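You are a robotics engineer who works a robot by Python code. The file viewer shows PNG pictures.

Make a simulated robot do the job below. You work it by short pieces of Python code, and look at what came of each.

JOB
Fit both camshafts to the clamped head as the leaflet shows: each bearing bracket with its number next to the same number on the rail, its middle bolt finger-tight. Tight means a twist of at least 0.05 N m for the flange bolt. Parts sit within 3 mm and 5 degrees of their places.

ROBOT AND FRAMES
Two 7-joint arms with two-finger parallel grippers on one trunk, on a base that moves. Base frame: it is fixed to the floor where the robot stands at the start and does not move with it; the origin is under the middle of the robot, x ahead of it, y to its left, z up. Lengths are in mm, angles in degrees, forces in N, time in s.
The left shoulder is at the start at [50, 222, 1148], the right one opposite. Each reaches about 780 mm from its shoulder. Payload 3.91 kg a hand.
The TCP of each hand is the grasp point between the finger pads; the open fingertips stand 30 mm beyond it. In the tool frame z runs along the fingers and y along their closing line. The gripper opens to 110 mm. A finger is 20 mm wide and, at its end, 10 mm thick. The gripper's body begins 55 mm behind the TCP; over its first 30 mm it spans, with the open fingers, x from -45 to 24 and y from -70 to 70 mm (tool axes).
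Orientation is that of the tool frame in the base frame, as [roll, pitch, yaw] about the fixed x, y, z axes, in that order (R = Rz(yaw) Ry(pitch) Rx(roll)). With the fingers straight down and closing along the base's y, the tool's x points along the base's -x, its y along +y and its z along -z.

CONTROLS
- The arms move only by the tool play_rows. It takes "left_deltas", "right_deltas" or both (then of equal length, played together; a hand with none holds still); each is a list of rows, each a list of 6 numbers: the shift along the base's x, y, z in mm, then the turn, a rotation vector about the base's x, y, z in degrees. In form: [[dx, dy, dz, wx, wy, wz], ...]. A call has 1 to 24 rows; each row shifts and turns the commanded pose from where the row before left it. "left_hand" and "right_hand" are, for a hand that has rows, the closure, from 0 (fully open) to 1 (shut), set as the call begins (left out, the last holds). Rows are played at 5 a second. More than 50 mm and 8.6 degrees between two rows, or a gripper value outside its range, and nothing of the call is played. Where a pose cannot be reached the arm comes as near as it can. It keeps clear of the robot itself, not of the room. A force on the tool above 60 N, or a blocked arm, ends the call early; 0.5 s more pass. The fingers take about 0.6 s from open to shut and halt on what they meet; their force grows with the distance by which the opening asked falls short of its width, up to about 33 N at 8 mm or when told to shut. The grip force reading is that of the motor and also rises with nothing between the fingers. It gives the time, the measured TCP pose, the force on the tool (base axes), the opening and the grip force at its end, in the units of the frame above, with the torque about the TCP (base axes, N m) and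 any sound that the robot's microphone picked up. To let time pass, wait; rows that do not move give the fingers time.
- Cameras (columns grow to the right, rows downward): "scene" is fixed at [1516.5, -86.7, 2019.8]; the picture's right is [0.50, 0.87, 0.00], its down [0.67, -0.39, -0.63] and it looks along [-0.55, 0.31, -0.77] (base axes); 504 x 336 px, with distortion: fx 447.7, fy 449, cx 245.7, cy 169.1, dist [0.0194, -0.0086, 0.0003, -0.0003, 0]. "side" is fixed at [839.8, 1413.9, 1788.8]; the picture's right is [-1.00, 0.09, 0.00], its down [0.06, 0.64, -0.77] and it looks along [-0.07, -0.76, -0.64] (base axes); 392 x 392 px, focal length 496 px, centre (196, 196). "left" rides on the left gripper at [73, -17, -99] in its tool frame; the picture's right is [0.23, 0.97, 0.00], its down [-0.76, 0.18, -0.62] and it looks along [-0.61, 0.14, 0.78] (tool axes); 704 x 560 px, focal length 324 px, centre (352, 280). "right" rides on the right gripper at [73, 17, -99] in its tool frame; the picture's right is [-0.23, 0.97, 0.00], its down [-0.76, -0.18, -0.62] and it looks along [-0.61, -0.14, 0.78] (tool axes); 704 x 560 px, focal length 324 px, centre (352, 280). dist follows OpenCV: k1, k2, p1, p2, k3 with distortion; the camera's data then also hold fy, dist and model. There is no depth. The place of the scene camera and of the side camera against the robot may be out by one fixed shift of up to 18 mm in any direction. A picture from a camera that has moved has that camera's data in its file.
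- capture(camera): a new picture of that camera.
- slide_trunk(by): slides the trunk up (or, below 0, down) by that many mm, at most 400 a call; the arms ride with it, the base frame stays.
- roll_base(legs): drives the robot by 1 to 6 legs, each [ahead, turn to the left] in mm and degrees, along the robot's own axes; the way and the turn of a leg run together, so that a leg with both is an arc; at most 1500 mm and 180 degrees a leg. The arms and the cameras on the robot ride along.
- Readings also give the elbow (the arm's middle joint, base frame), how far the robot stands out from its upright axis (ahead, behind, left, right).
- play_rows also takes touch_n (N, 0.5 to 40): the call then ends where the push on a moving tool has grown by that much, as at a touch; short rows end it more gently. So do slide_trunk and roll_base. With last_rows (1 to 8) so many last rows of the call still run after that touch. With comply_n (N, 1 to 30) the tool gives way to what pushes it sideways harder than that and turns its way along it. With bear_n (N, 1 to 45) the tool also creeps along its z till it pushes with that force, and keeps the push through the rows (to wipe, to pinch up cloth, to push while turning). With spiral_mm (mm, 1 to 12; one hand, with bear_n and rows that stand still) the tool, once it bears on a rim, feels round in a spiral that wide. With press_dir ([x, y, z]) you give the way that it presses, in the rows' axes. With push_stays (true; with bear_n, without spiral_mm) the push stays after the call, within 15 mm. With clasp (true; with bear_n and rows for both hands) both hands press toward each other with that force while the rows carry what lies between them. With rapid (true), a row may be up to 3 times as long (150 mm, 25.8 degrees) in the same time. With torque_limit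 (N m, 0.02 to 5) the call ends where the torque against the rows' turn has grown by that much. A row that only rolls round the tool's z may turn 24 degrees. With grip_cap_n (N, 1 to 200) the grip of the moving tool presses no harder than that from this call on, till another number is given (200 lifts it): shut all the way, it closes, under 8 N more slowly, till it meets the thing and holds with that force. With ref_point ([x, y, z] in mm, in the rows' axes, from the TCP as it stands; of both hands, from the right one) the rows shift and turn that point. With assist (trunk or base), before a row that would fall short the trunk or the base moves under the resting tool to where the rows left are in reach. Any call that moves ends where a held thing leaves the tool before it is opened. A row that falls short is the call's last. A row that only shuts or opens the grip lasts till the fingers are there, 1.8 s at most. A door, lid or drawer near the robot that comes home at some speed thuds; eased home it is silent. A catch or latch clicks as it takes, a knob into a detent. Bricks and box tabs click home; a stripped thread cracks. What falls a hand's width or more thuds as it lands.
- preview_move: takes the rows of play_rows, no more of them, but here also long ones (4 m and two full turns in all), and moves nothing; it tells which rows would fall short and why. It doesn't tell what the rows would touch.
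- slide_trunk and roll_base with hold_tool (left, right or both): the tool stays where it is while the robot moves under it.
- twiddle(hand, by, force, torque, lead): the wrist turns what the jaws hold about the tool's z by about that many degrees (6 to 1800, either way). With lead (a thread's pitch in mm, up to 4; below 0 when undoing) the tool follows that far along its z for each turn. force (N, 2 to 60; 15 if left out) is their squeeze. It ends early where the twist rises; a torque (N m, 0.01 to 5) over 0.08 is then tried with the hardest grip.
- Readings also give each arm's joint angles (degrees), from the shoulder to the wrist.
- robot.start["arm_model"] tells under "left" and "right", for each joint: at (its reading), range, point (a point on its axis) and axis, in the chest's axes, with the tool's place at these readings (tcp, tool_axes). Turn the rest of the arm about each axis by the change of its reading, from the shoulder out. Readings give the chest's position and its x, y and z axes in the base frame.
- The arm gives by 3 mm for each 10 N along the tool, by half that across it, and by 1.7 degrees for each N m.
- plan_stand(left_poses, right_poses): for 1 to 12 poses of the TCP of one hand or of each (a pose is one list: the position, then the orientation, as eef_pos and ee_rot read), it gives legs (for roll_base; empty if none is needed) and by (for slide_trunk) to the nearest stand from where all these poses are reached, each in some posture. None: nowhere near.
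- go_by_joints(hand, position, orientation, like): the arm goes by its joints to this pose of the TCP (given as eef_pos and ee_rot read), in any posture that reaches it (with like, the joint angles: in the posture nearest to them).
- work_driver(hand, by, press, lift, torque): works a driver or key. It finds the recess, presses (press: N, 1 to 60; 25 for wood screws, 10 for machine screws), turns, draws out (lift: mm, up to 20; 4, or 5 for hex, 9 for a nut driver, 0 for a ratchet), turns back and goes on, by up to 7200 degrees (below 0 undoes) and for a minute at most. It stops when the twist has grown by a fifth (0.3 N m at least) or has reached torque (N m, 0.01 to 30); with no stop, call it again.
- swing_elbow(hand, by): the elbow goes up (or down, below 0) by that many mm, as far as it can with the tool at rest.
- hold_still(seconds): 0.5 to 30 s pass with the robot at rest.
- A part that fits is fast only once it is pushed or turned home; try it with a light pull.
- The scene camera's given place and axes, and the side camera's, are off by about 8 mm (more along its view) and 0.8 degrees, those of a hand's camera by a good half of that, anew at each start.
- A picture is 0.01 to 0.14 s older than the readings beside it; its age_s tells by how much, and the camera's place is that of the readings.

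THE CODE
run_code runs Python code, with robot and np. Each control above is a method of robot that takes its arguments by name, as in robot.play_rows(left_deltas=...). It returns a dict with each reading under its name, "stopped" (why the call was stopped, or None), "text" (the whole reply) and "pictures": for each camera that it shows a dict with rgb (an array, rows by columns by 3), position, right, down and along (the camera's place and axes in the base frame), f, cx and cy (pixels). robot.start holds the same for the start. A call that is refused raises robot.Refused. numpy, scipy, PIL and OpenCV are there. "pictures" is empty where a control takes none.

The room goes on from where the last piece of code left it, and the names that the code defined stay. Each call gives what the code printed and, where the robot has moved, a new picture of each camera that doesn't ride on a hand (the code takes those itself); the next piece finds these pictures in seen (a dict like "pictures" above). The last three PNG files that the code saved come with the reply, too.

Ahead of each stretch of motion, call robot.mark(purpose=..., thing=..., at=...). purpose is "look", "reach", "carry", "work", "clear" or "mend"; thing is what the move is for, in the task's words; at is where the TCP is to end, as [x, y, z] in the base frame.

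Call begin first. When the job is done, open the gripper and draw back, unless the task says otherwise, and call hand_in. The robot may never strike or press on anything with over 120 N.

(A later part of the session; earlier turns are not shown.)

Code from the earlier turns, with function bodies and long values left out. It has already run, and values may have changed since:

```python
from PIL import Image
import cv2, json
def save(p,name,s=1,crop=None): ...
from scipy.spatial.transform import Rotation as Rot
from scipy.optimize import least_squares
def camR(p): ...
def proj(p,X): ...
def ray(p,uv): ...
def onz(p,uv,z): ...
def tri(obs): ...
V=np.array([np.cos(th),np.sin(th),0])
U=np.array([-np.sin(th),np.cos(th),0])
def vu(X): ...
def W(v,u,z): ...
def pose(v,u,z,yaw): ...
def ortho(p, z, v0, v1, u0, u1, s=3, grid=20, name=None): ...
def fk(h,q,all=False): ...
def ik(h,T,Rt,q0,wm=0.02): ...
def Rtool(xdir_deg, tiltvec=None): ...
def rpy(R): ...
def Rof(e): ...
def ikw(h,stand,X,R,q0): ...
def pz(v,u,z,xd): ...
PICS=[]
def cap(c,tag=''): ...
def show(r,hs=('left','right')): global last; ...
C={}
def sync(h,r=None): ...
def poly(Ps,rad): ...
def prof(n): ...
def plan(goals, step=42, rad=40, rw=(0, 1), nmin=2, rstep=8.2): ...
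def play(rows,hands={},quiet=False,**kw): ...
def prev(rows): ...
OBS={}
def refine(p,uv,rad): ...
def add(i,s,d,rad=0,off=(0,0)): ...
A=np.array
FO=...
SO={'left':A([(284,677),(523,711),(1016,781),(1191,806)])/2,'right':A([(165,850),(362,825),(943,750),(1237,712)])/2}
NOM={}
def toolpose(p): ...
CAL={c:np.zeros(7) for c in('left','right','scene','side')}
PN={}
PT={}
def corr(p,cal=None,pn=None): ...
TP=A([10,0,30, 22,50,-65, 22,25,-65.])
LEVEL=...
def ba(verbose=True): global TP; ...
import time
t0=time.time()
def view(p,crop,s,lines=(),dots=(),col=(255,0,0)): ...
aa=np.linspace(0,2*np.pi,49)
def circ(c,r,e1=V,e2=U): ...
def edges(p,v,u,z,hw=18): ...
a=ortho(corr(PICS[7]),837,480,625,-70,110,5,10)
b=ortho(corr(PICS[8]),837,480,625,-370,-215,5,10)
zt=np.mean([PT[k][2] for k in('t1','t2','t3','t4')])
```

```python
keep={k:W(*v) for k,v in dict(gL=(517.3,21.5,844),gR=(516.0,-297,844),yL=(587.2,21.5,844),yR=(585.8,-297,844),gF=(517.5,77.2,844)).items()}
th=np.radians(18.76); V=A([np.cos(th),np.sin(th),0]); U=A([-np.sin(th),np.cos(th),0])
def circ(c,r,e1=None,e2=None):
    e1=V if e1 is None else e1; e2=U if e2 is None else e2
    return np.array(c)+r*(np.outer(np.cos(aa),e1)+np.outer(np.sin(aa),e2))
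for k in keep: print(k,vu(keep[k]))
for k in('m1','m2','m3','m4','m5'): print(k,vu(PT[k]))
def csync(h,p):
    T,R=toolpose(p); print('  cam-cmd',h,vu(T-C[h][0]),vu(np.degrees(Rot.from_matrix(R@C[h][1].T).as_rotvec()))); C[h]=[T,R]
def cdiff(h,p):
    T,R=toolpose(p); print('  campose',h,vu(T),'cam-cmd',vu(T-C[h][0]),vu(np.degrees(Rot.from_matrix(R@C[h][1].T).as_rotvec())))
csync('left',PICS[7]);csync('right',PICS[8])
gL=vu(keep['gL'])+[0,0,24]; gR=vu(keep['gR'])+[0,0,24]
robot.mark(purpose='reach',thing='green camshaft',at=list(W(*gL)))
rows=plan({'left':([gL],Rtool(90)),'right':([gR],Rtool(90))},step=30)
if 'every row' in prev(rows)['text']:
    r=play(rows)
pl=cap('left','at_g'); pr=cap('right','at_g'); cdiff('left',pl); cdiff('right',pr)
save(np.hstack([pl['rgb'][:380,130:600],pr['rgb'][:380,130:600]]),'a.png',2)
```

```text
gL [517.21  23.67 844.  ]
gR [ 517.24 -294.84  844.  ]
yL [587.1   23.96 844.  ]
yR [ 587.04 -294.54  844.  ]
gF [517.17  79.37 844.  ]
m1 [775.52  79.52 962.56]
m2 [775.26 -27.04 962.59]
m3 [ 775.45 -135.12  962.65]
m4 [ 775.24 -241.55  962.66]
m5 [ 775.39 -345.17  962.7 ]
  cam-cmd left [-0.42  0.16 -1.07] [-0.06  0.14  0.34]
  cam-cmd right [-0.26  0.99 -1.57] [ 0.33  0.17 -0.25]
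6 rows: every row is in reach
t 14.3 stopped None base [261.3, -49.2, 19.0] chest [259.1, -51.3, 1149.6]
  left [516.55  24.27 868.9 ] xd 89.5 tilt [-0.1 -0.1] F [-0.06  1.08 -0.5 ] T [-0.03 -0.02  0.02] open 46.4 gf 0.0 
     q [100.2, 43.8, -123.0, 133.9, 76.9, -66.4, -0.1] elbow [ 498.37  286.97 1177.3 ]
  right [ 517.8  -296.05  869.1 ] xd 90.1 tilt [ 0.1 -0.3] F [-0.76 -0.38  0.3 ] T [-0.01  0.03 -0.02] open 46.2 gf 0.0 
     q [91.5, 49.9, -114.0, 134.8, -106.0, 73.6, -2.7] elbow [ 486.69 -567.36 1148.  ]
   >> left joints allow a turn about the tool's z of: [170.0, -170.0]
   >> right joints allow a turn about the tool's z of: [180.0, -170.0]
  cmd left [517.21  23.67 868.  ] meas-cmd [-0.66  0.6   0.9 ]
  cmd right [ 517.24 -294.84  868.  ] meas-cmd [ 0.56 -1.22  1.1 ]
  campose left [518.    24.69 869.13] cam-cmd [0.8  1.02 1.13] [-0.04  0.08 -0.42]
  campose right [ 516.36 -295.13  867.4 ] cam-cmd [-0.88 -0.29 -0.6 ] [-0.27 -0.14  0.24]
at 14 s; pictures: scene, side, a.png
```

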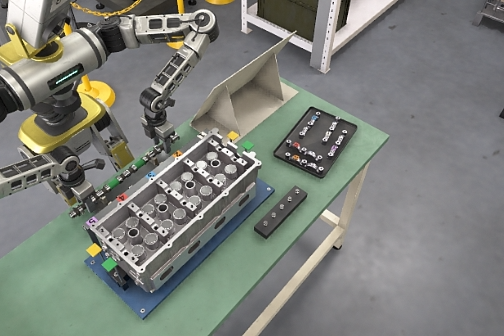

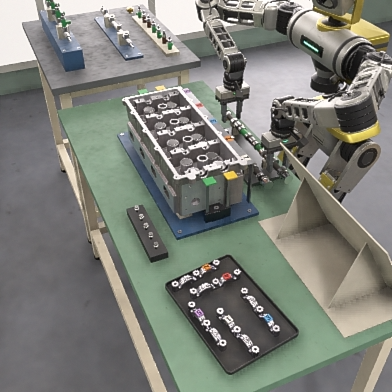

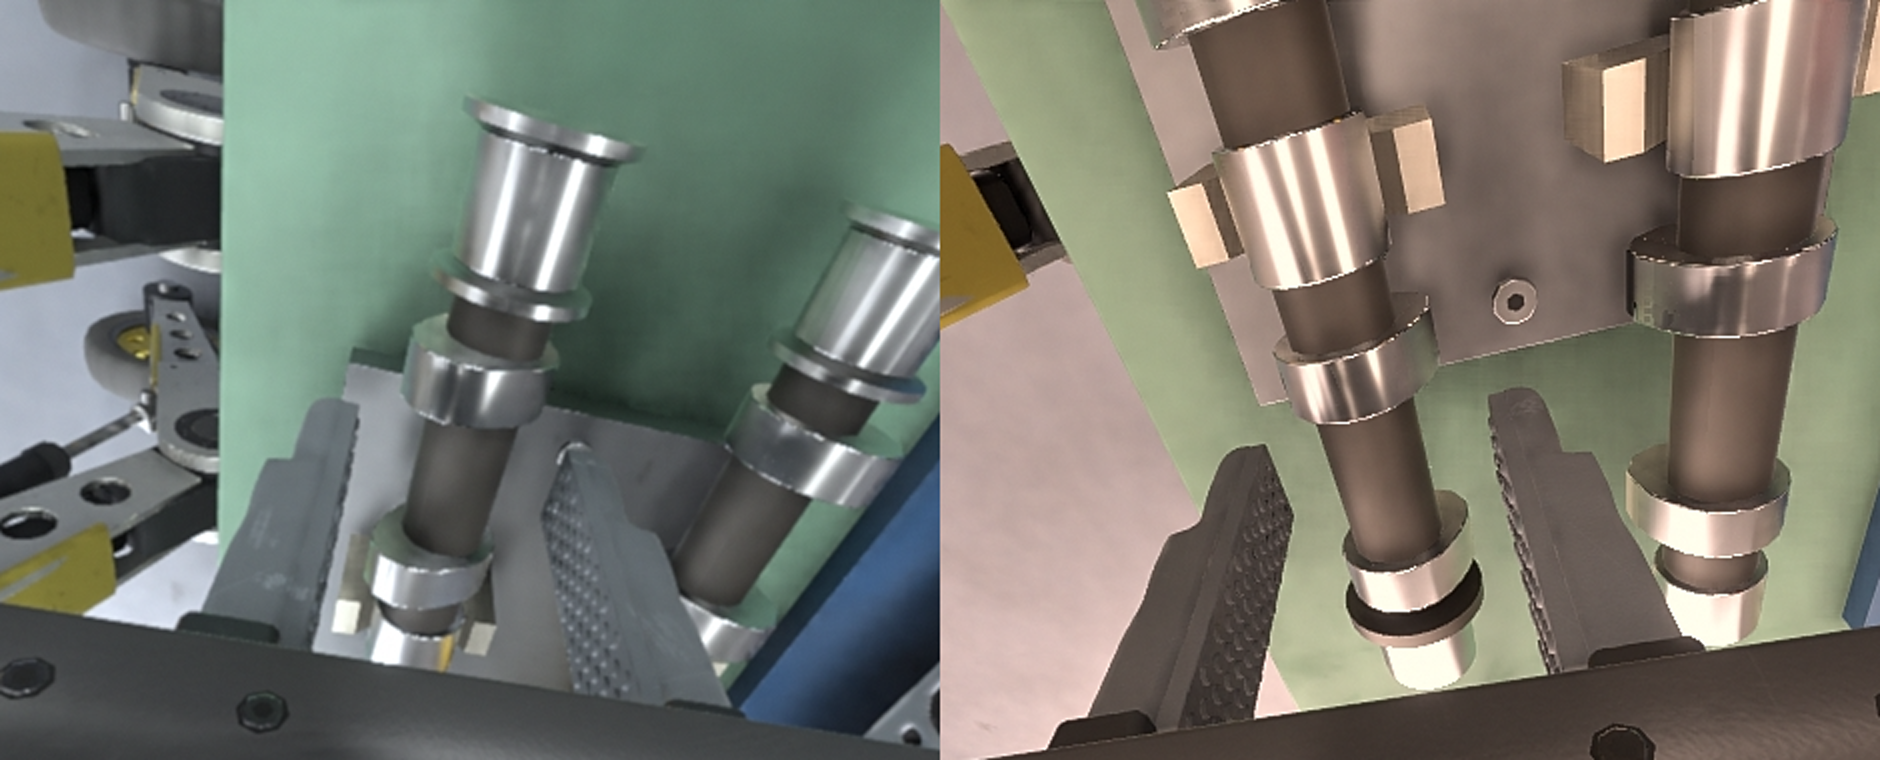

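```python
for p,u in((pl,24),(pr,-295),(pr,-222)):
    print(edges(corr(p),517.2,u,844,14),edges(corr(p),587.1,u,844,15))
for i,u in((7,24),(8,-295),(6,-295),(5,24)): print(i,edges(corr(PICS[i]),517.2,u,844,14))
add(pr['id'],2,{'p-':(1515-940,301),'vy-a':(1624-940,111),'vg-b':(1420-940,166)},0,(130,0))
add(pl['id'],2,{'vg+a':(348,617),'vg+b':(479,638)},0,(130,0))
for p in(pl,pr):
    for (i,k),uv in OBS.items():
        if i==p['id']: print(k,vu(onz(corr(p),uv,PT[k][2])-PT[k]))
```

```text
(np.float64(518.33), np.float64(0.15), np.float64(19.82)) (np.float64(588.39), np.float64(0.699), np.float64(19.27))
(np.float64(515.92), np.float64(-0.146), np.float64(19.72)) (np.float64(584.93), np.float64(0.443), np.float64(19.66))
(np.float64(517.6), np.float64(-0.131), np.float64(22.99)) (np.float64(582.31), np.float64(0.421), np.float64(19.37))
7 (np.float64(517.36), np.float64(0.11), np.float64(19.67))
8 (np.float64(516.97), np.float64(-0.051), np.float64(19.86))
6 (np.float64(517.07), np.float64(-0.097), np.float64(20.2))
5 (np.float64(517.14), np.float64(0.041), np.float64(19.68))
vg+a [ 0.83 -1.92  0.  ]
vg+b [ 1.57 -2.33  0.  ]
p- [-1.52  0.29  0.  ]
vy-a [-1.26 -0.48  0.  ]
vg-b [-1.46 -0.5   0.  ]
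at 14 s; pictures: none, as the robot has not moved
```

```python
def still(hs,n=1): return {h:np.zeros((n,6)) for h in hs}
BOTH=('left','right')
r=play(still(BOTH),{'left':0,'right':0})
pl=cap('left','grip_g'); pr=cap('right','grip_g'); cdiff('left',pl); cdiff('right',pr)
G0=(pl,pr)
save(np.hstack([pl['rgb'][:380,130:600],pr['rgb'][:380,130:600]]),'a.png',2)
rows=plan({'left':([gL+[0,0,60],(545,gL[1],1055),(806.7,gL[1],1055),(806.7,gL[1],1022)],None),'right':([gR+[0,0,60],(545,gR[1],1055),(806.7,gR[1],1055),(806.7,gR[1],1022)],None)},step=32,rad=50)
prev(rows);
```

```text
t 14.8 stopped None base [261.3, -49.2, 19.0] chest [259.1, -51.3, 1149.5]
  left [517.75  24.07 868.3 ] xd 89.5 tilt [ 0.1 -0. ] F [2.57 1.66 0.8 ] T [-0.03  0.05  0.01] open 19.9 gf 33.2 
     q [100.1, 43.8, -122.9, 133.9, 76.7, -66.4, 0.1] elbow [ 498.94  288.04 1178.  ]
  right [ 517.26 -296.08  869.  ] xd 90.1 tilt [ 0.  -0.3] F [-2.28 -0.18  0.  ] T [ 0.07 -0.    0.  ] open 19.8 gf 32.6 
     q [91.4, 49.9, -114.0, 134.9, -106.0, 73.6, -2.6] elbow [ 486.69 -567.36 1148.  ]
   >> left_mean force: [1.33, 0.47, 0.44]
   >> right_mean force: [-0.88, -0.27, 0.76]
   >> left joints allow a turn about the tool's z of: [170.0, -170.0]
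   >> right joints allow a turn about the tool's z of: [180.0, -170.0]
  cmd left [517.21  23.67 868.  ] meas-cmd [0.54 0.4  0.3 ]
  cmd right [ 517.24 -294.84  868.  ] meas-cmd [ 0.02 -1.25  1.  ]
  campose left [519.06  24.27 868.06] cam-cmd [1.85 0.6  0.06] [ 0.04 -0.07 -0.38]
  campose right [ 515.78 -295.1   867.24] cam-cmd [-1.46 -0.27 -0.76] [-0.28 -0.05  0.22]
17 rows: every row is in reach
at 15 s; pictures: scene, side, a.png
```

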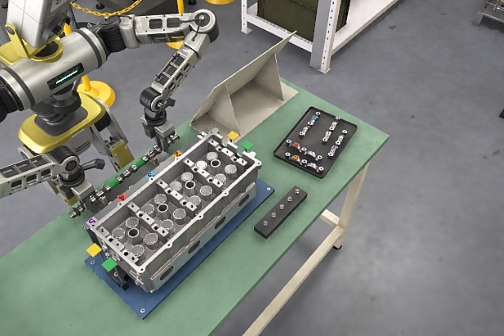

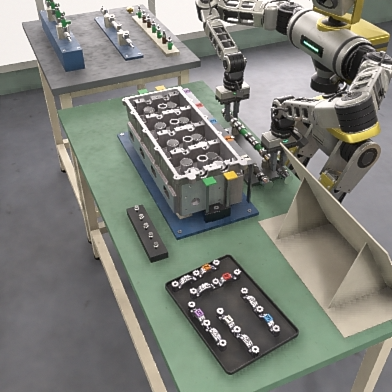

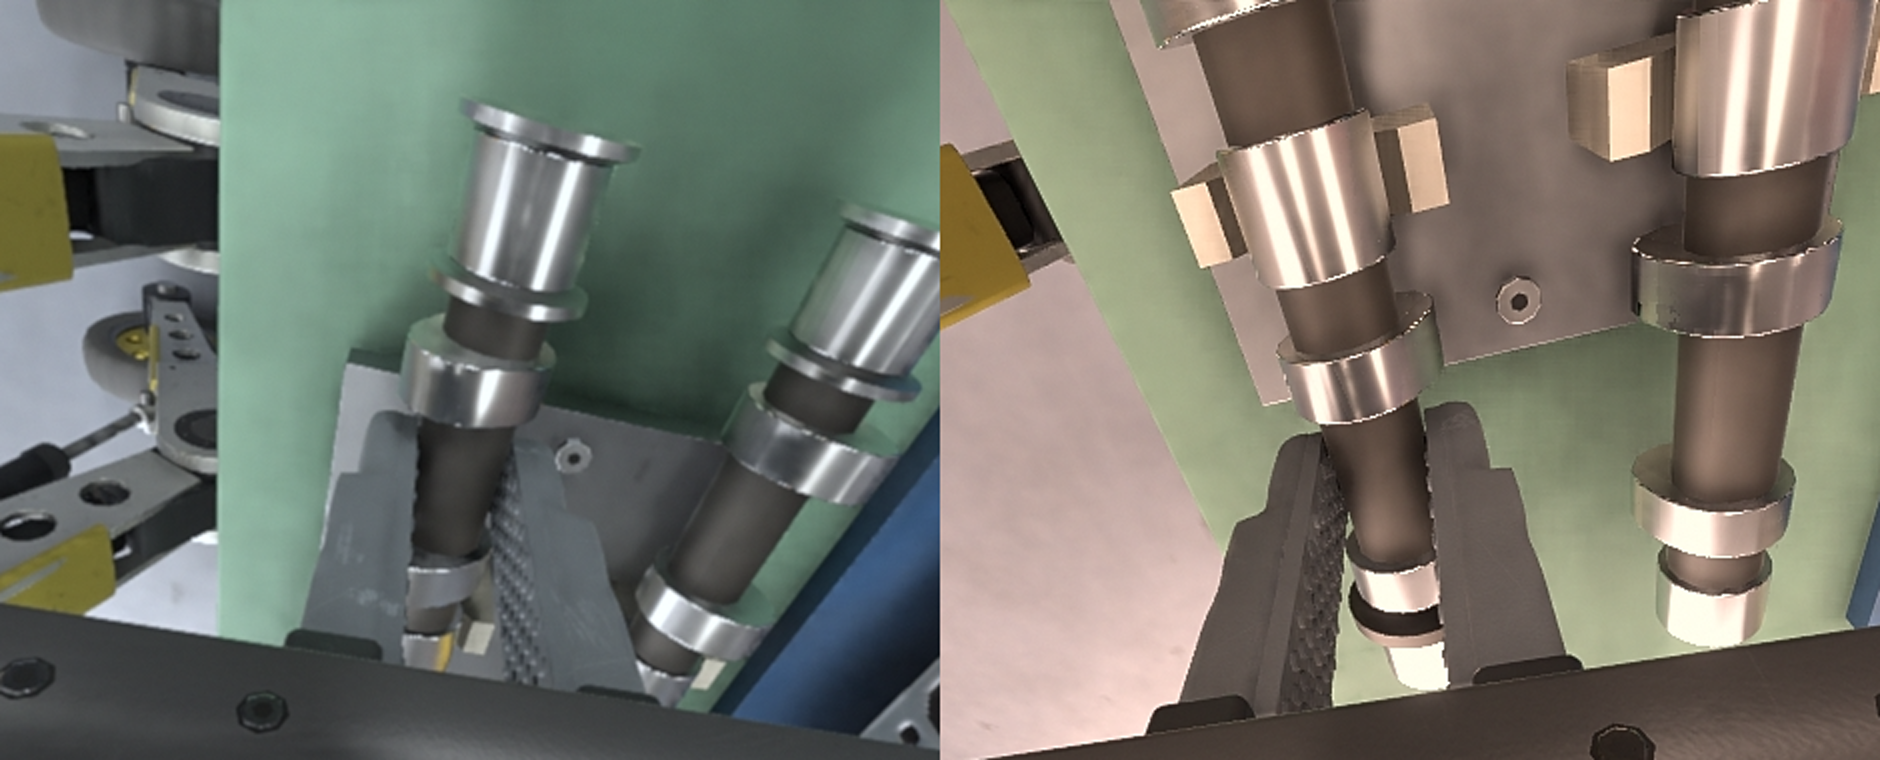

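```python
robot.mark(purpose='carry',thing='green camshaft',at=list(W(806.7,gL[1],986.6)))
r=play(plan({'left':([gL+[0,0,45]],None),'right':([gR+[0,0,45]],None)},step=20))
pl=cap('left','lift_g'); pr=cap('right','lift_g')
save(np.hstack([pl['rgb'][:380,130:600],pr['rgb'][:380,130:600]]),'a.png',2)
if not r['stopped'] and min(r['left_opening'],r['right_opening'])>19.2 and max(r['left_contact_force'][2],r['right_contact_force'][2])<-1.5:
    rows=plan({'left':([(530,gL[1],1050),(806.7,gL[1],1050),(806.7,gL[1],1018)],None),'right':([(530,gR[1],1050),(806.7,gR[1],1050),(806.7,gR[1],1018)],None)},step=32,rad=60)
    r=play(rows)
    pl=cap('left','over_g'); pr=cap('right','over_g'); cdiff('left',pl); cdiff('right',pr)
    save(pl['rgb'][:420],'left.png',2.4);save(pr['rgb'][:420],'right.png',2.4)
```

```text
t 16.1 stopped None base [261.3, -49.2, 19.0] chest [258.6, -51.6, 1147.7]
  left [518.57  24.32 913.2 ] xd 89.6 tilt [ 0. -0.] F [ 1.16 -1.24 -7.2 ] T [-0.03 -0.05  0.15] open 19.9 gf 33.0 
     q [106.4, 46.3, -118.2, 136.7, 85.9, -70.7, -2.2] elbow [ 485.66  294.03 1200.1 ]
  right [ 518.24 -295.04  914.6 ] xd 90.1 tilt [ 0.  -0.3] F [-0.46  2.06 -6.7 ] T [0.   0.03 0.03] open 19.8 gf 33.6 
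     q [98.4, 51.2, -110.0, 137.6, -96.5, 77.4, -3.7] elbow [ 479.54 -572.54 1170.9 ]
   >> left joints allow a turn about the tool's z of: [170.0, -170.0]
   >> right joints allow a turn about the tool's z of: [170.0, -170.0]
  cmd left [517.21  23.67 913.  ] meas-cmd [1.36 0.65 0.2 ]
  cmd right [ 517.24 -294.84  913.  ] meas-cmd [ 1.01 -0.21  1.6 ]
t 20.2 stopped None base [261.3, -49.2, 19.0] chest [259.9, -50.5, 1148.3]
  left [ 807.13   24.42 1017.2 ] xd 89.7 tilt [-0.  -0.2] F [ 0.07  1.45 -6.6 ] T [-0.1  -0.01  0.12] open 19.9 gf 33.5 
     q [104.0, 18.8, -106.5, 55.5, 107.8, -87.8, -56.2] elbow [ 557.24  168.65 1215.7 ]
  right [ 805.5  -297.56 1018.4 ] xd 90.1 tilt [ 0.  -0.3] F [-0.41 -0.6  -7.3 ] T [ 0.03 -0.02  0.03] open 19.8 gf 32.6 
     q [101.1, 21.8, -99.6, 57.2, -78.7, 91.2, -55.2] elbow [ 556.87 -443.45 1200.6 ]
   >> left joints allow a turn about the tool's z of: [110.0, -240.0]
   >> right joints allow a turn about the tool's z of: [230.0, -110.0]
  cmd left [ 806.7    23.67 1018.  ] meas-cmd [ 0.43  0.75 -0.8 ]
  cmd right [ 806.7  -294.84 1018.  ] meas-cmd [-1.2  -2.72  0.4 ]
  campose left [ 806.51   24.94 1017.46] cam-cmd [-0.19  1.27 -0.54] [-0.22  0.08 -0.25]
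  campose right [ 807.9  -295.69 1016.98] cam-cmd [ 1.2  -0.85 -1.02] [-0.15 -0.04  0.21]
at 20 s; pictures: scene, side, a.png, left.png, right.png
```

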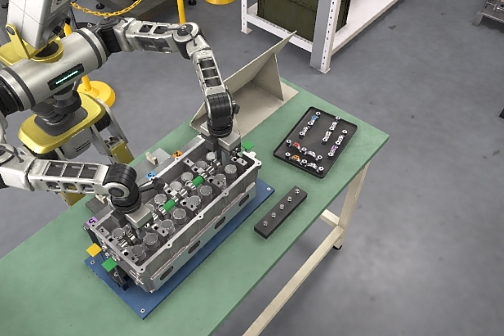

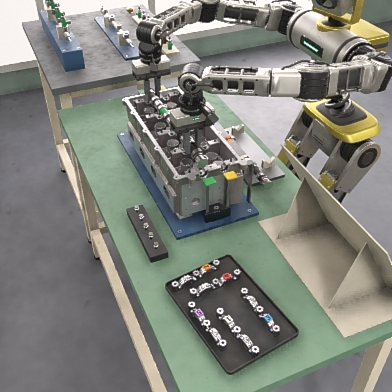

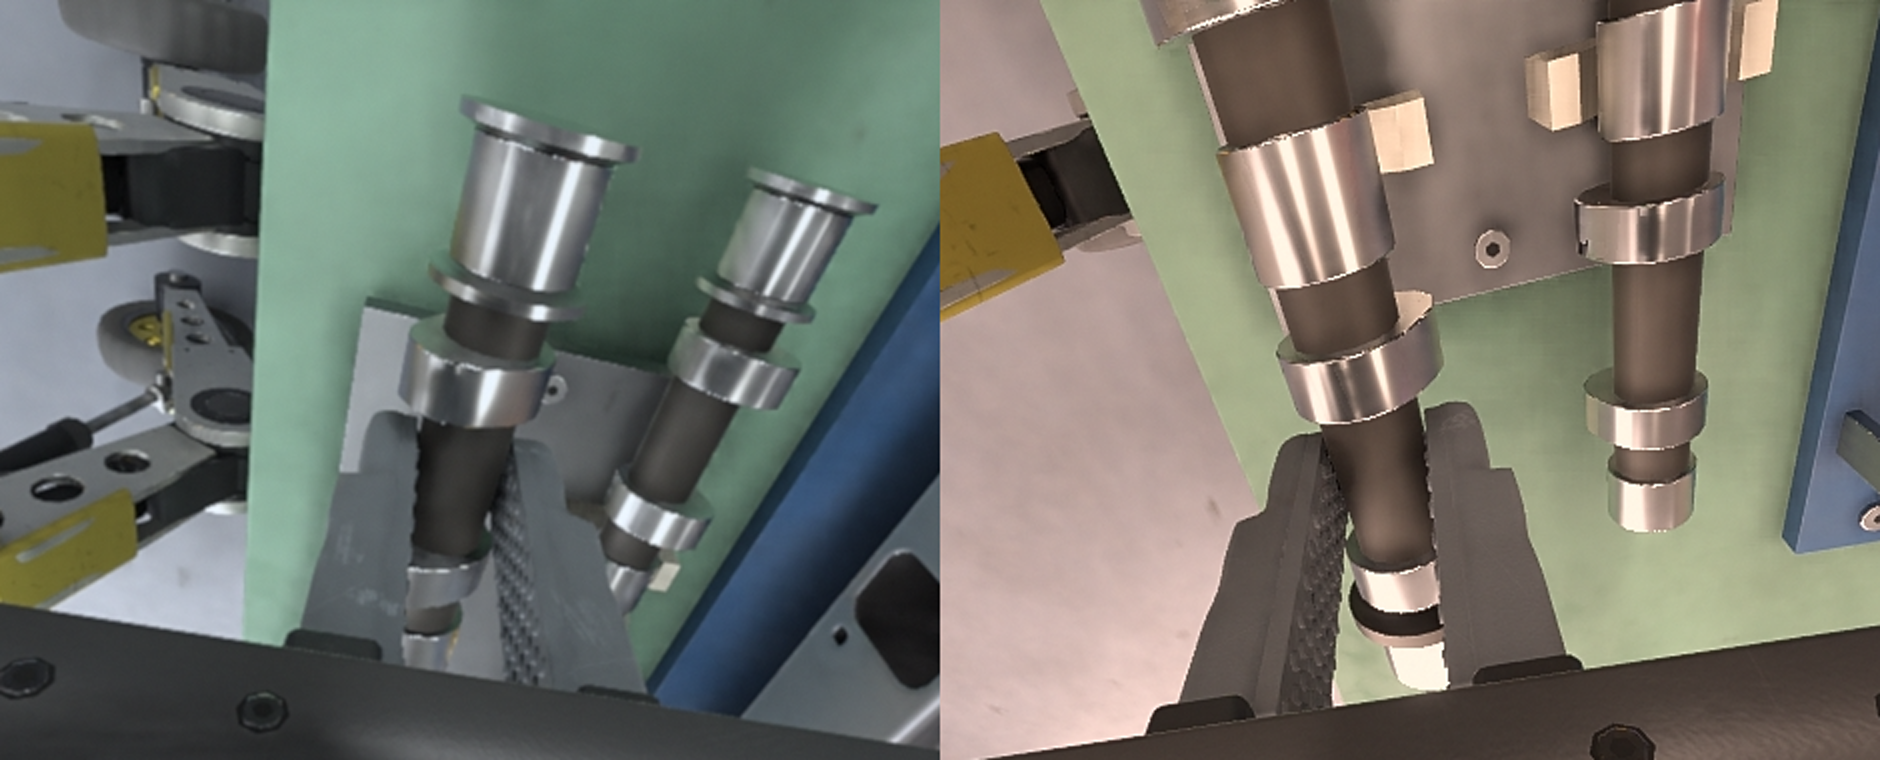

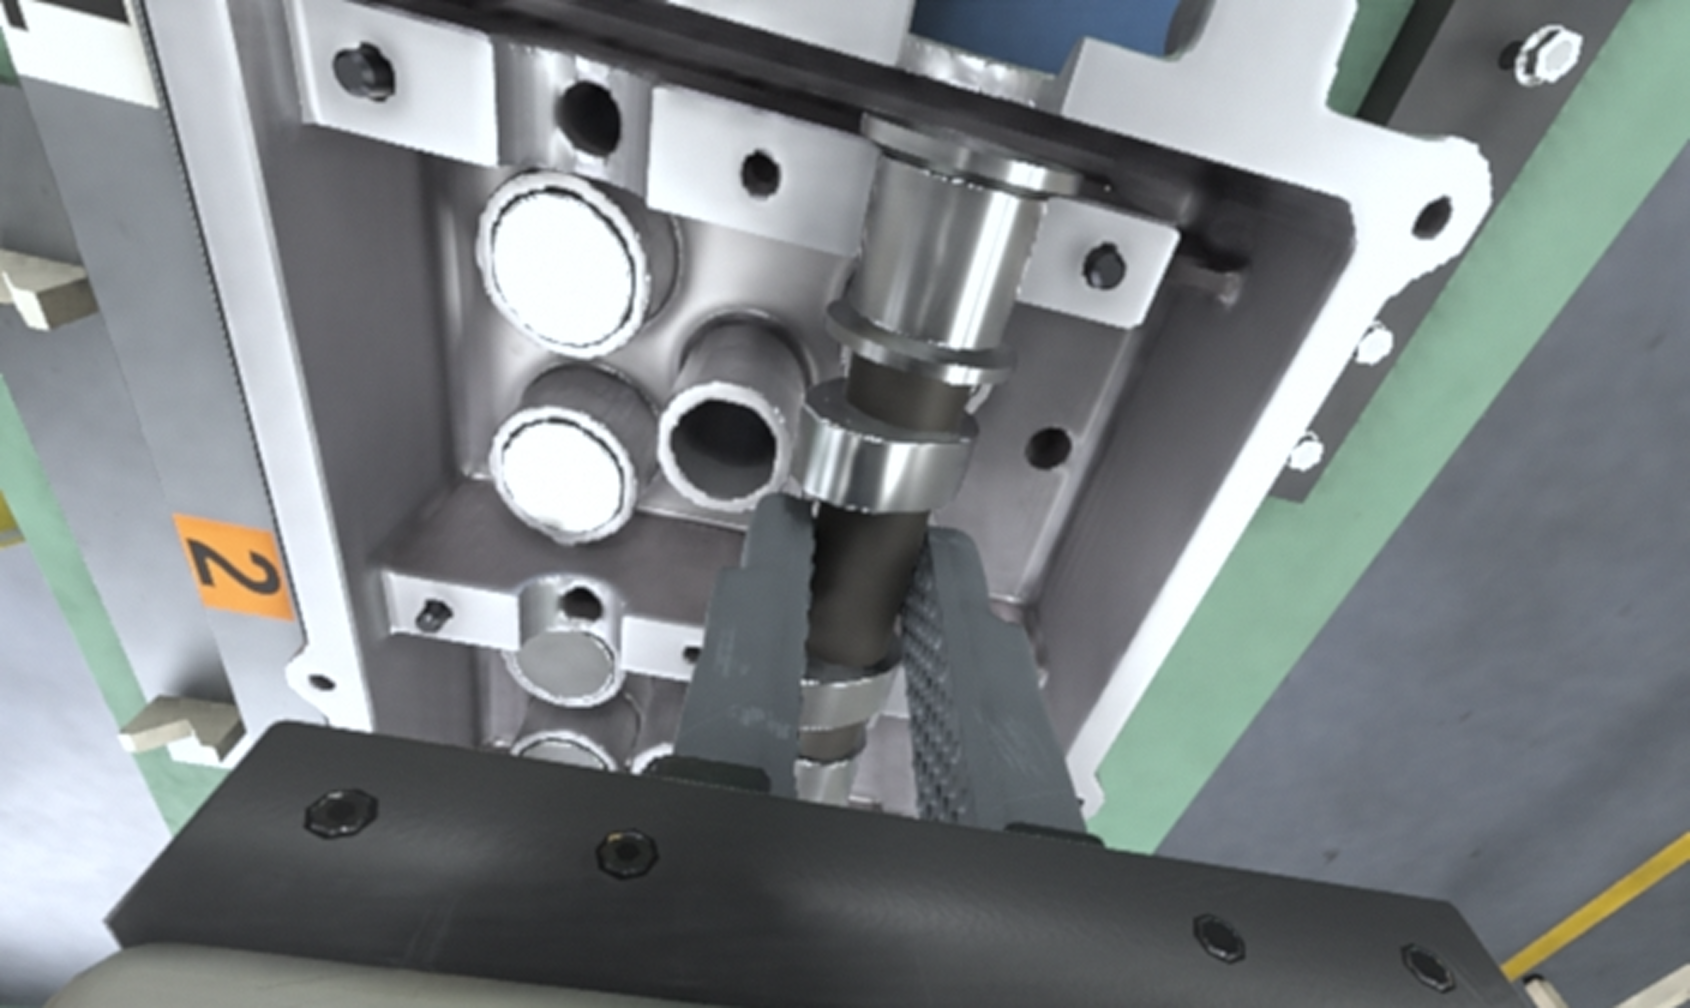

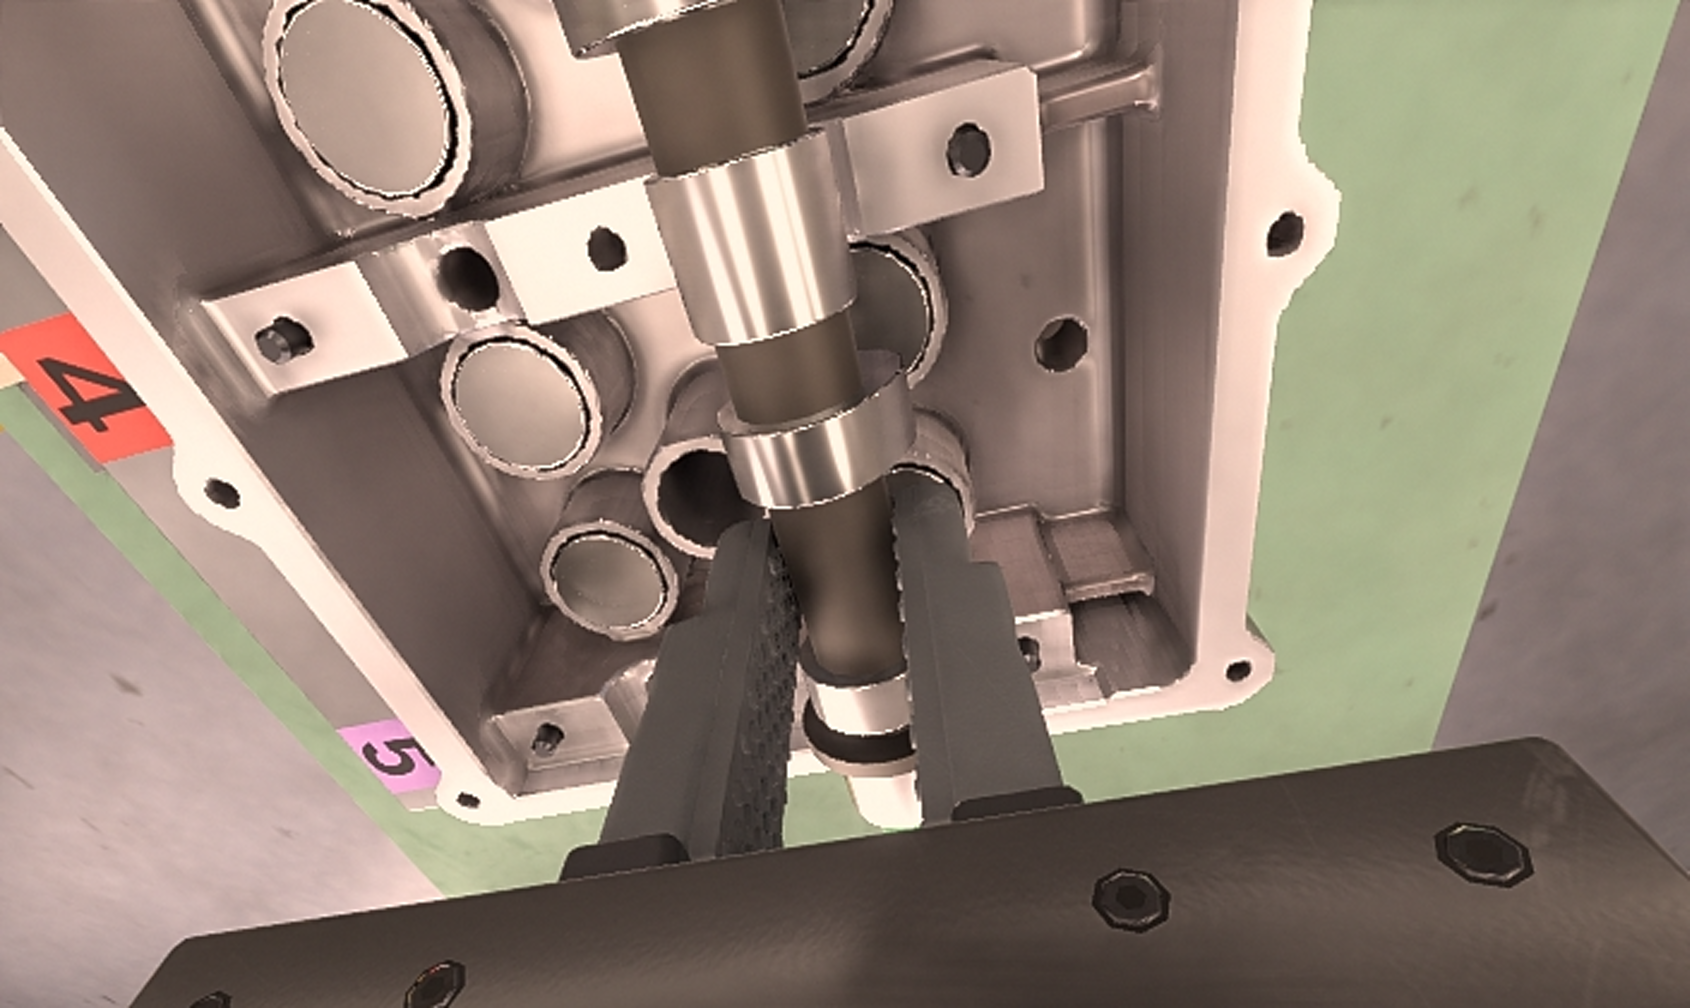

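```python
add(pl['id'],2.4,{'m1':(760,174),'rF1':(1435,217),'rN2':(321,681),'t1':(723,443),'b5':(1306,452)})
add(pr['id'],2.4,{'m4':(606,249),'rF4':(1284,233),'rN4':(222,493),'rN5':(467,800),'rF5':(1238,670)})
add(13,2,{'p+':(573,457),'vg+b':(477,637)},0,(130,0)); add(14,2,{'p-':(1519-940,300),'vy-a':(1629-940,109)},0,(130,0))
add(16,2,{'p-':(1492-940,248),'vy-a':(1564-940,92)},0,(130,0))
for key in [k for k in OBS if k[1][0] in 'nf' and len(k[1])==2 and k[0]<9]: del OBS[key]
import inspect
PSIG=A([.1,.1,.1,.85,.85,.85])
def ba(verbose=True,only=None):
    global TP
    from collections import Counter
    cnt=Counter(k for i,k in OBS); keys=sorted(k for k in cnt if cnt[k]>1); ids=sorted({i for i,k in OBS if k in keys}); hid=[i for i in ids if PICS[i]['cam'] in NOM]
    for k in keys:
        if k not in PT: PT[k]=tri([(corr(PICS[i]),uv) for (i,kk),uv in OBS.items() if kk==k])[0]
    cs=list(CAL); x0=np.r_[np.ravel([CAL[c] for c in cs]),TP,np.ravel([PN.get(i,np.zeros(6)) for i in hid]),np.ravel([PT[k] for k in keys])]
    ob={i:[k for k in keys if (i,k) in OBS] for i in ids}; oi={i:[keys.index(k) for k in ob[i]] for i in ids}; ou={i:A([OBS[i,k] for k in ob[i]]) for i in ids}
    lv=[[keys.index(k) for k in g if k in keys] for g in LEVEL]
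    def un(x): return dict(zip(cs,x[:28].reshape(4,7))),x[28:37],dict(zip(hid,x[37:37+6*len(hid)].reshape(-1,6))),x[37+6*len(hid):].reshape(-1,3)
    cache={}
    def memo(tag,args,fn):
        k=(tag,b''.join(np.ascontiguousarray(a).tobytes() for a in args))
        if k not in cache: cache[k]=fn()
        return cache[k]
    def f(x,rep=False):
        cal,tp,pn,X=un(x); out=[]
        for i in ids:
            c=cal[PICS[i]['cam']]; n=pn.get(i,np.zeros(6))
            e=memo(i,(c,n,X[oi[i]]),lambda:proj(corr(PICS[i],c,n),X[oi[i]])-ou[i]); out.append(e.ravel()/(0.45 if i in pn else 0.3))
            if rep: print(i,PICS[i]['cam'],'rms %.2f'%np.sqrt((e**2).mean()),n[:3],vu(n[3:]),[(k,ee.round(1)) for k,ee in zip(ob[i],e) if np.abs(ee).max()>1])
        for h in NOM:
            def g():
                q=corr(NOM[h],cal[h],np.zeros(6)); fo=[o for o in FO if o[0]==h]
                return proj(q,[[o[2]*tp[0],o[3]*(o[1]/2+tp[1]),tp[2]] for o in fo])-A([o[4] for o in fo]),proj(q,[tp[3:6]*[1,-1,1],tp[6:9]*[1,-1,1],tp[6:9],tp[3:6]])-SO[h],q
            e,e2,q=memo(h,(cal[h],tp),g); out+=[e.ravel()/0.7,e2.ravel()]
            if rep: print(h,'fingers',e.ravel().round(1),'cam',q['position'])
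        for c in cs: out.append(cal[c]/(A([.5,.5,.5,3,3,3,.3]) if c in NOM else A([.8,.8,.8,12,12,15,.3])))
        out.append((tp[:3]-[10,0,30])/.7)
        for i in hid: out.append(pn[i]/PSIG)
        for g_ in lv:
            if g_: out.append((X[g_,2]-X[g_,2].mean())/.3)
        return np.concatenate(out)
    r=least_squares(f,x0,loss='soft_l1',f_scale=2,x_scale='jac',max_nfev=15,ftol=1e-5)
    cal,TP,pn,X=un(r.x); CAL.update(cal); PN.update(pn); PT.update(zip(keys,X))
    if verbose: f(r.x,True); print(CAL,TP)
ba()
for k in('m1','m2','m3','m4','m5','t1','b5'): print(k,vu(PT[k]))
ql,qr=corr(pl),corr(pr); ZS=PT['m1'][2]
def truepose(p):
    return toolpose(corr(p,np.zeros(7)))
print(vu(truepose(pl)[0]),vu(truepose(pr)[0]))
zl=truepose(pl)[0][2]-24; zr=truepose(pr)[0][2]-24
a=ortho(ql,ZS,720,860,50,105,7,5); b=ortho(ql,zl,720,860,50,105,7,5); c=ortho(qr,ZS,720,860,-270,-215,7,5); d=ortho(qr,zr,720,860,-270,-215,7,5)
Image.fromarray(np.hstack([a,b,c,d])).save('a.png')
print(edges(ql,806.7,60,zl,14),edges(qr,806.7,-222,zr,14),edges(qr,806.7,-259,zr,14))
```

```text
0 left rms 0.30 [-0.01 -0.02  0.11] [ 0.    0.27 -0.01] []
1 right rms 0.33 [ 0.04  0.01 -0.  ] [ 0.1   0.35 -0.18] []
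2 left rms 0.07 [-0.03 -0.03 -0.02] [ 0.11 -0.31  0.13] []
5 left rms 0.40 [-0.01 -0.05  0.06] [ 0.36 -0.02  0.29] [('vy+b', array([-0. ,  1.2]))]
6 right rms 0.28 [ 0.04  0.05 -0.05] [0.13 0.44 0.86] [('vy+b', array([1.3, 0.2]))]
7 left rms 0.15 [ 0.02  0.02 -0.02] [-0.13  0.1  -0.66] []
8 right rms 0.12 [-0.02  0.03 -0.  ] [-0.44 -0.55 -0.47] []
9 scene rms 0.13 [0. 0. 0.] [0. 0. 0.] []
10 side rms 0.16 [0. 0. 0.] [0. 0. 0.] []
11 left rms 0.07 [ 0.03  0.03 -0.01] [-0.52  0.51 -0.69] []
12 right rms 0.11 [-0.   -0.03  0.  ] [1.04 0.05 0.18] []
13 left rms 0.19 [-0.    0.02 -0.03] [-0.69 -0.29 -0.54] []
14 right rms 0.06 [ 0.   -0.03  0.  ] [ 0.89 -0.06  0.4 ] []
16 right rms 0.16 [-0.03 -0.    0.01] [-0.16 -0.2   0.24] []
17 left rms 0.12 [-0.05  0.05  0.01] [ 0.24 -0.6  -0.56] []
18 right rms 0.05 [-0.01  0.03 -0.03] [-0.96  0.25  1.35] []
left fingers [ 0.5  0.7  0.4 -0.2 -1.3 -1.9 -0.3 -0.4  0.2 -1.3  1.1  0.3 -0.6  2.1] cam [  74.91  -19.5  -102.49]
right fingers [-0.1 -0.1  0.3  1.4  0.4  0.5 -0.6  0.1  0.6  0.  -0.2 -0.1 -0.3 -1.4] cam [ 69.79  17.26 -94.07]
{'left': array([-0.07,  0.2 , -0.01, -1.82,  1.03, -4.28,  0.44]), 'right': array([ 0.23,  0.49, -0.05,  0.8 ,  0.07,  5.72, -0.14]), 'scene': array([ 0.07, -0.3 , -0.36,  4.13, 19.41, 13.57,  0.05]), 'side': array([ 0.19,  0.14, -0.23, -0.23,  7.76,  1.97,  0.01])} [  9.96   1.06  29.94  24.07  45.78 -64.27  24.13  25.06 -64.31]
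m1 [776.38  79.69 961.39]
m2 [776.18 -27.29 961.32]
m3 [ 776.22 -135.38  961.31]
m4 [ 776.24 -242.46  961.27]
m5 [ 775.54 -346.01  961.27]
t1 [775.76  27.28 954.15]
b5 [981.95  21.34 836.5 ]
[ 806.66   24.3  1016.93] [ 806.85 -295.43 1018.35]
(np.float64(807.7), np.float64(0.158), np.float64(22.14)) (np.float64(805.8), np.float64(-0.153), np.float64(17.35)) (np.float64(806.81), np.float64(-0.145), np.float64(19.14))
at 20 s; pictures: a.png
```

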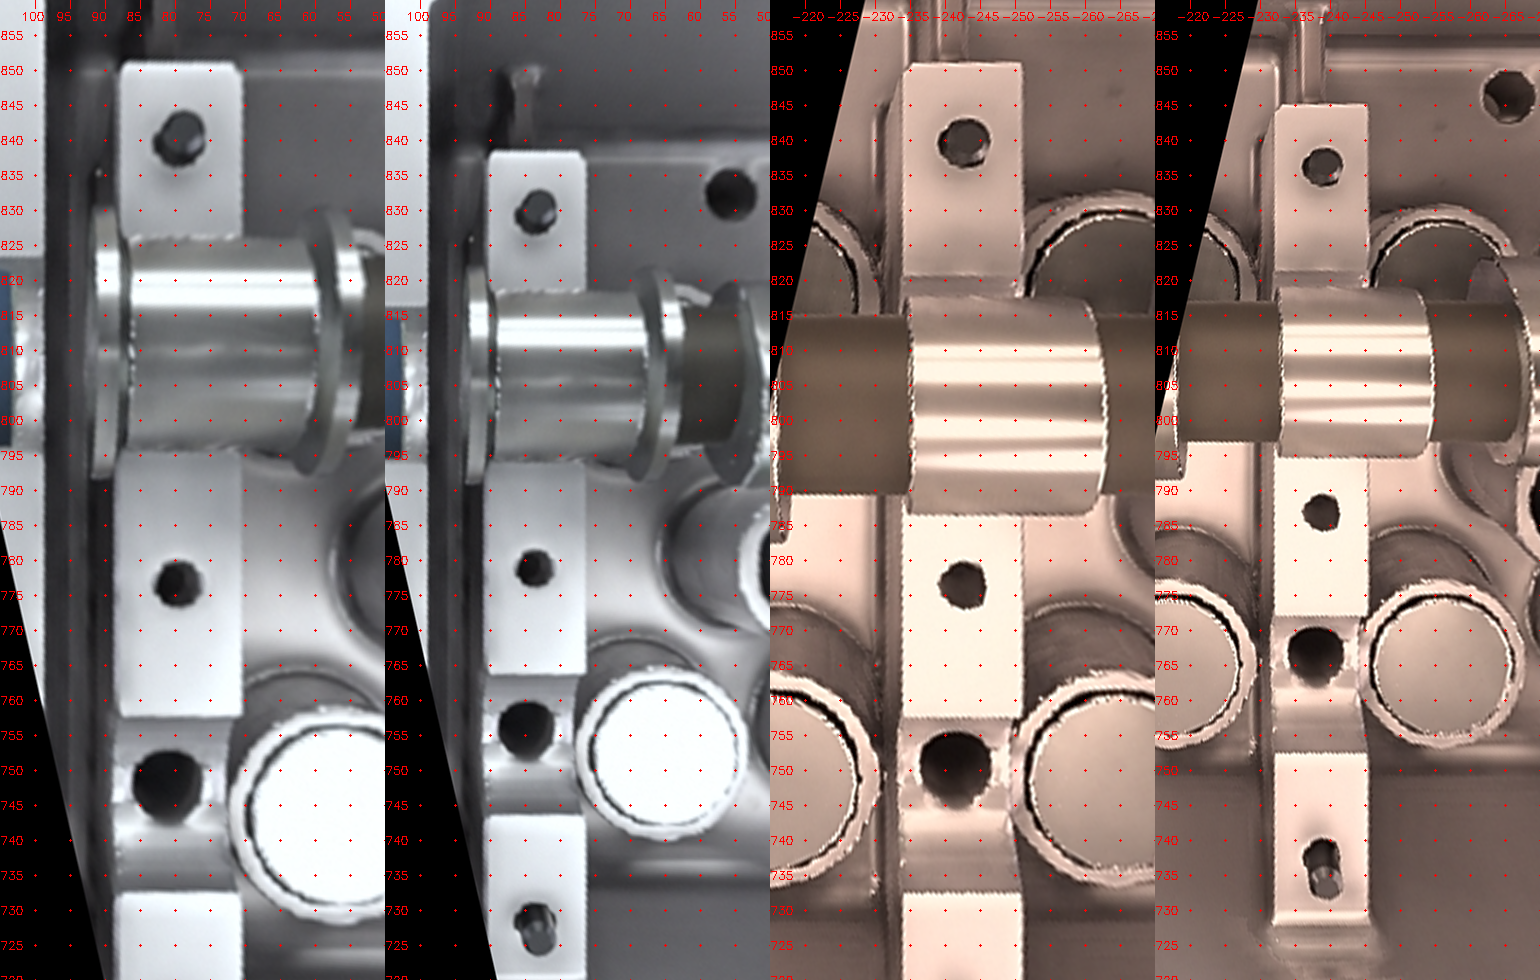

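```python
def lin(*ds): return A([np.r_[W(*d),0,0,0] for d in ds])
tail=[(0,0,-4),(0,0,-3)]+[(0,0,-1.5)]*9
rows={'left':lin((.65,-.3,-4.5),(.65,-.3,-4.5),(0,0,-4.5),*tail),'right':lin((.5,-.3,-4.8),(.5,-.3,-4.8),(0,0,-4.8),*tail)}
r=play(rows,touch_n=5)
pl=cap('left','seat_g'); pr=cap('right','seat_g'); cdiff('left',pl); cdiff('right',pr)
save(pl['rgb'][:420],'left.png',2.4);save(pr['rgb'][:420],'right.png',2.4)
```

```text
t 23.2 stopped None base [261.3, -49.2, 19.0] chest [259.4, -50.7, 1148.2]
  left [807.91  22.36 986.5 ] xd 89.8 tilt [ 0.1 -0. ] F [ 1.13  3.63 -4.  ] T [0.12 0.04 0.1 ] open 19.9 gf 33.3 
     q [101.4, 18.5, -108.1, 55.8, 106.9, -84.4, -55.9] elbow [ 559.65  169.84 1198.3 ]
  right [ 807.4  -296.94  986.  ] xd 90.0 tilt [ 0.  -0.1] F [-0.81 -3.   -3.6 ] T [ 0.04 -0.04 -0.04] open 19.8 gf 32.8 
     q [98.0, 22.2, -100.3, 58.0, -80.1, 87.8, -54.8] elbow [ 559.32 -446.82 1183.8 ]
   >> left joints allow a turn about the tool's z of: [110.0, -240.0]
   >> right joints allow a turn about the tool's z of: [230.0, -110.0]
  cmd left [808.    23.07 984.  ] meas-cmd [-0.09 -0.71  2.5 ]
  cmd right [ 807.7  -295.44  983.1 ] meas-cmd [-0.3 -1.5  2.9]
  campose left [808.97  24.09 985.52] cam-cmd [0.97 1.03 1.52] [ 0.15 -0.04 -0.24]
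  campose right [ 806.96 -295.94  984.41] cam-cmd [-0.74 -0.51  1.31] [-0.17 -0.06  0.09]
at 23 s; pictures: scene, side, left.png, right.png
```

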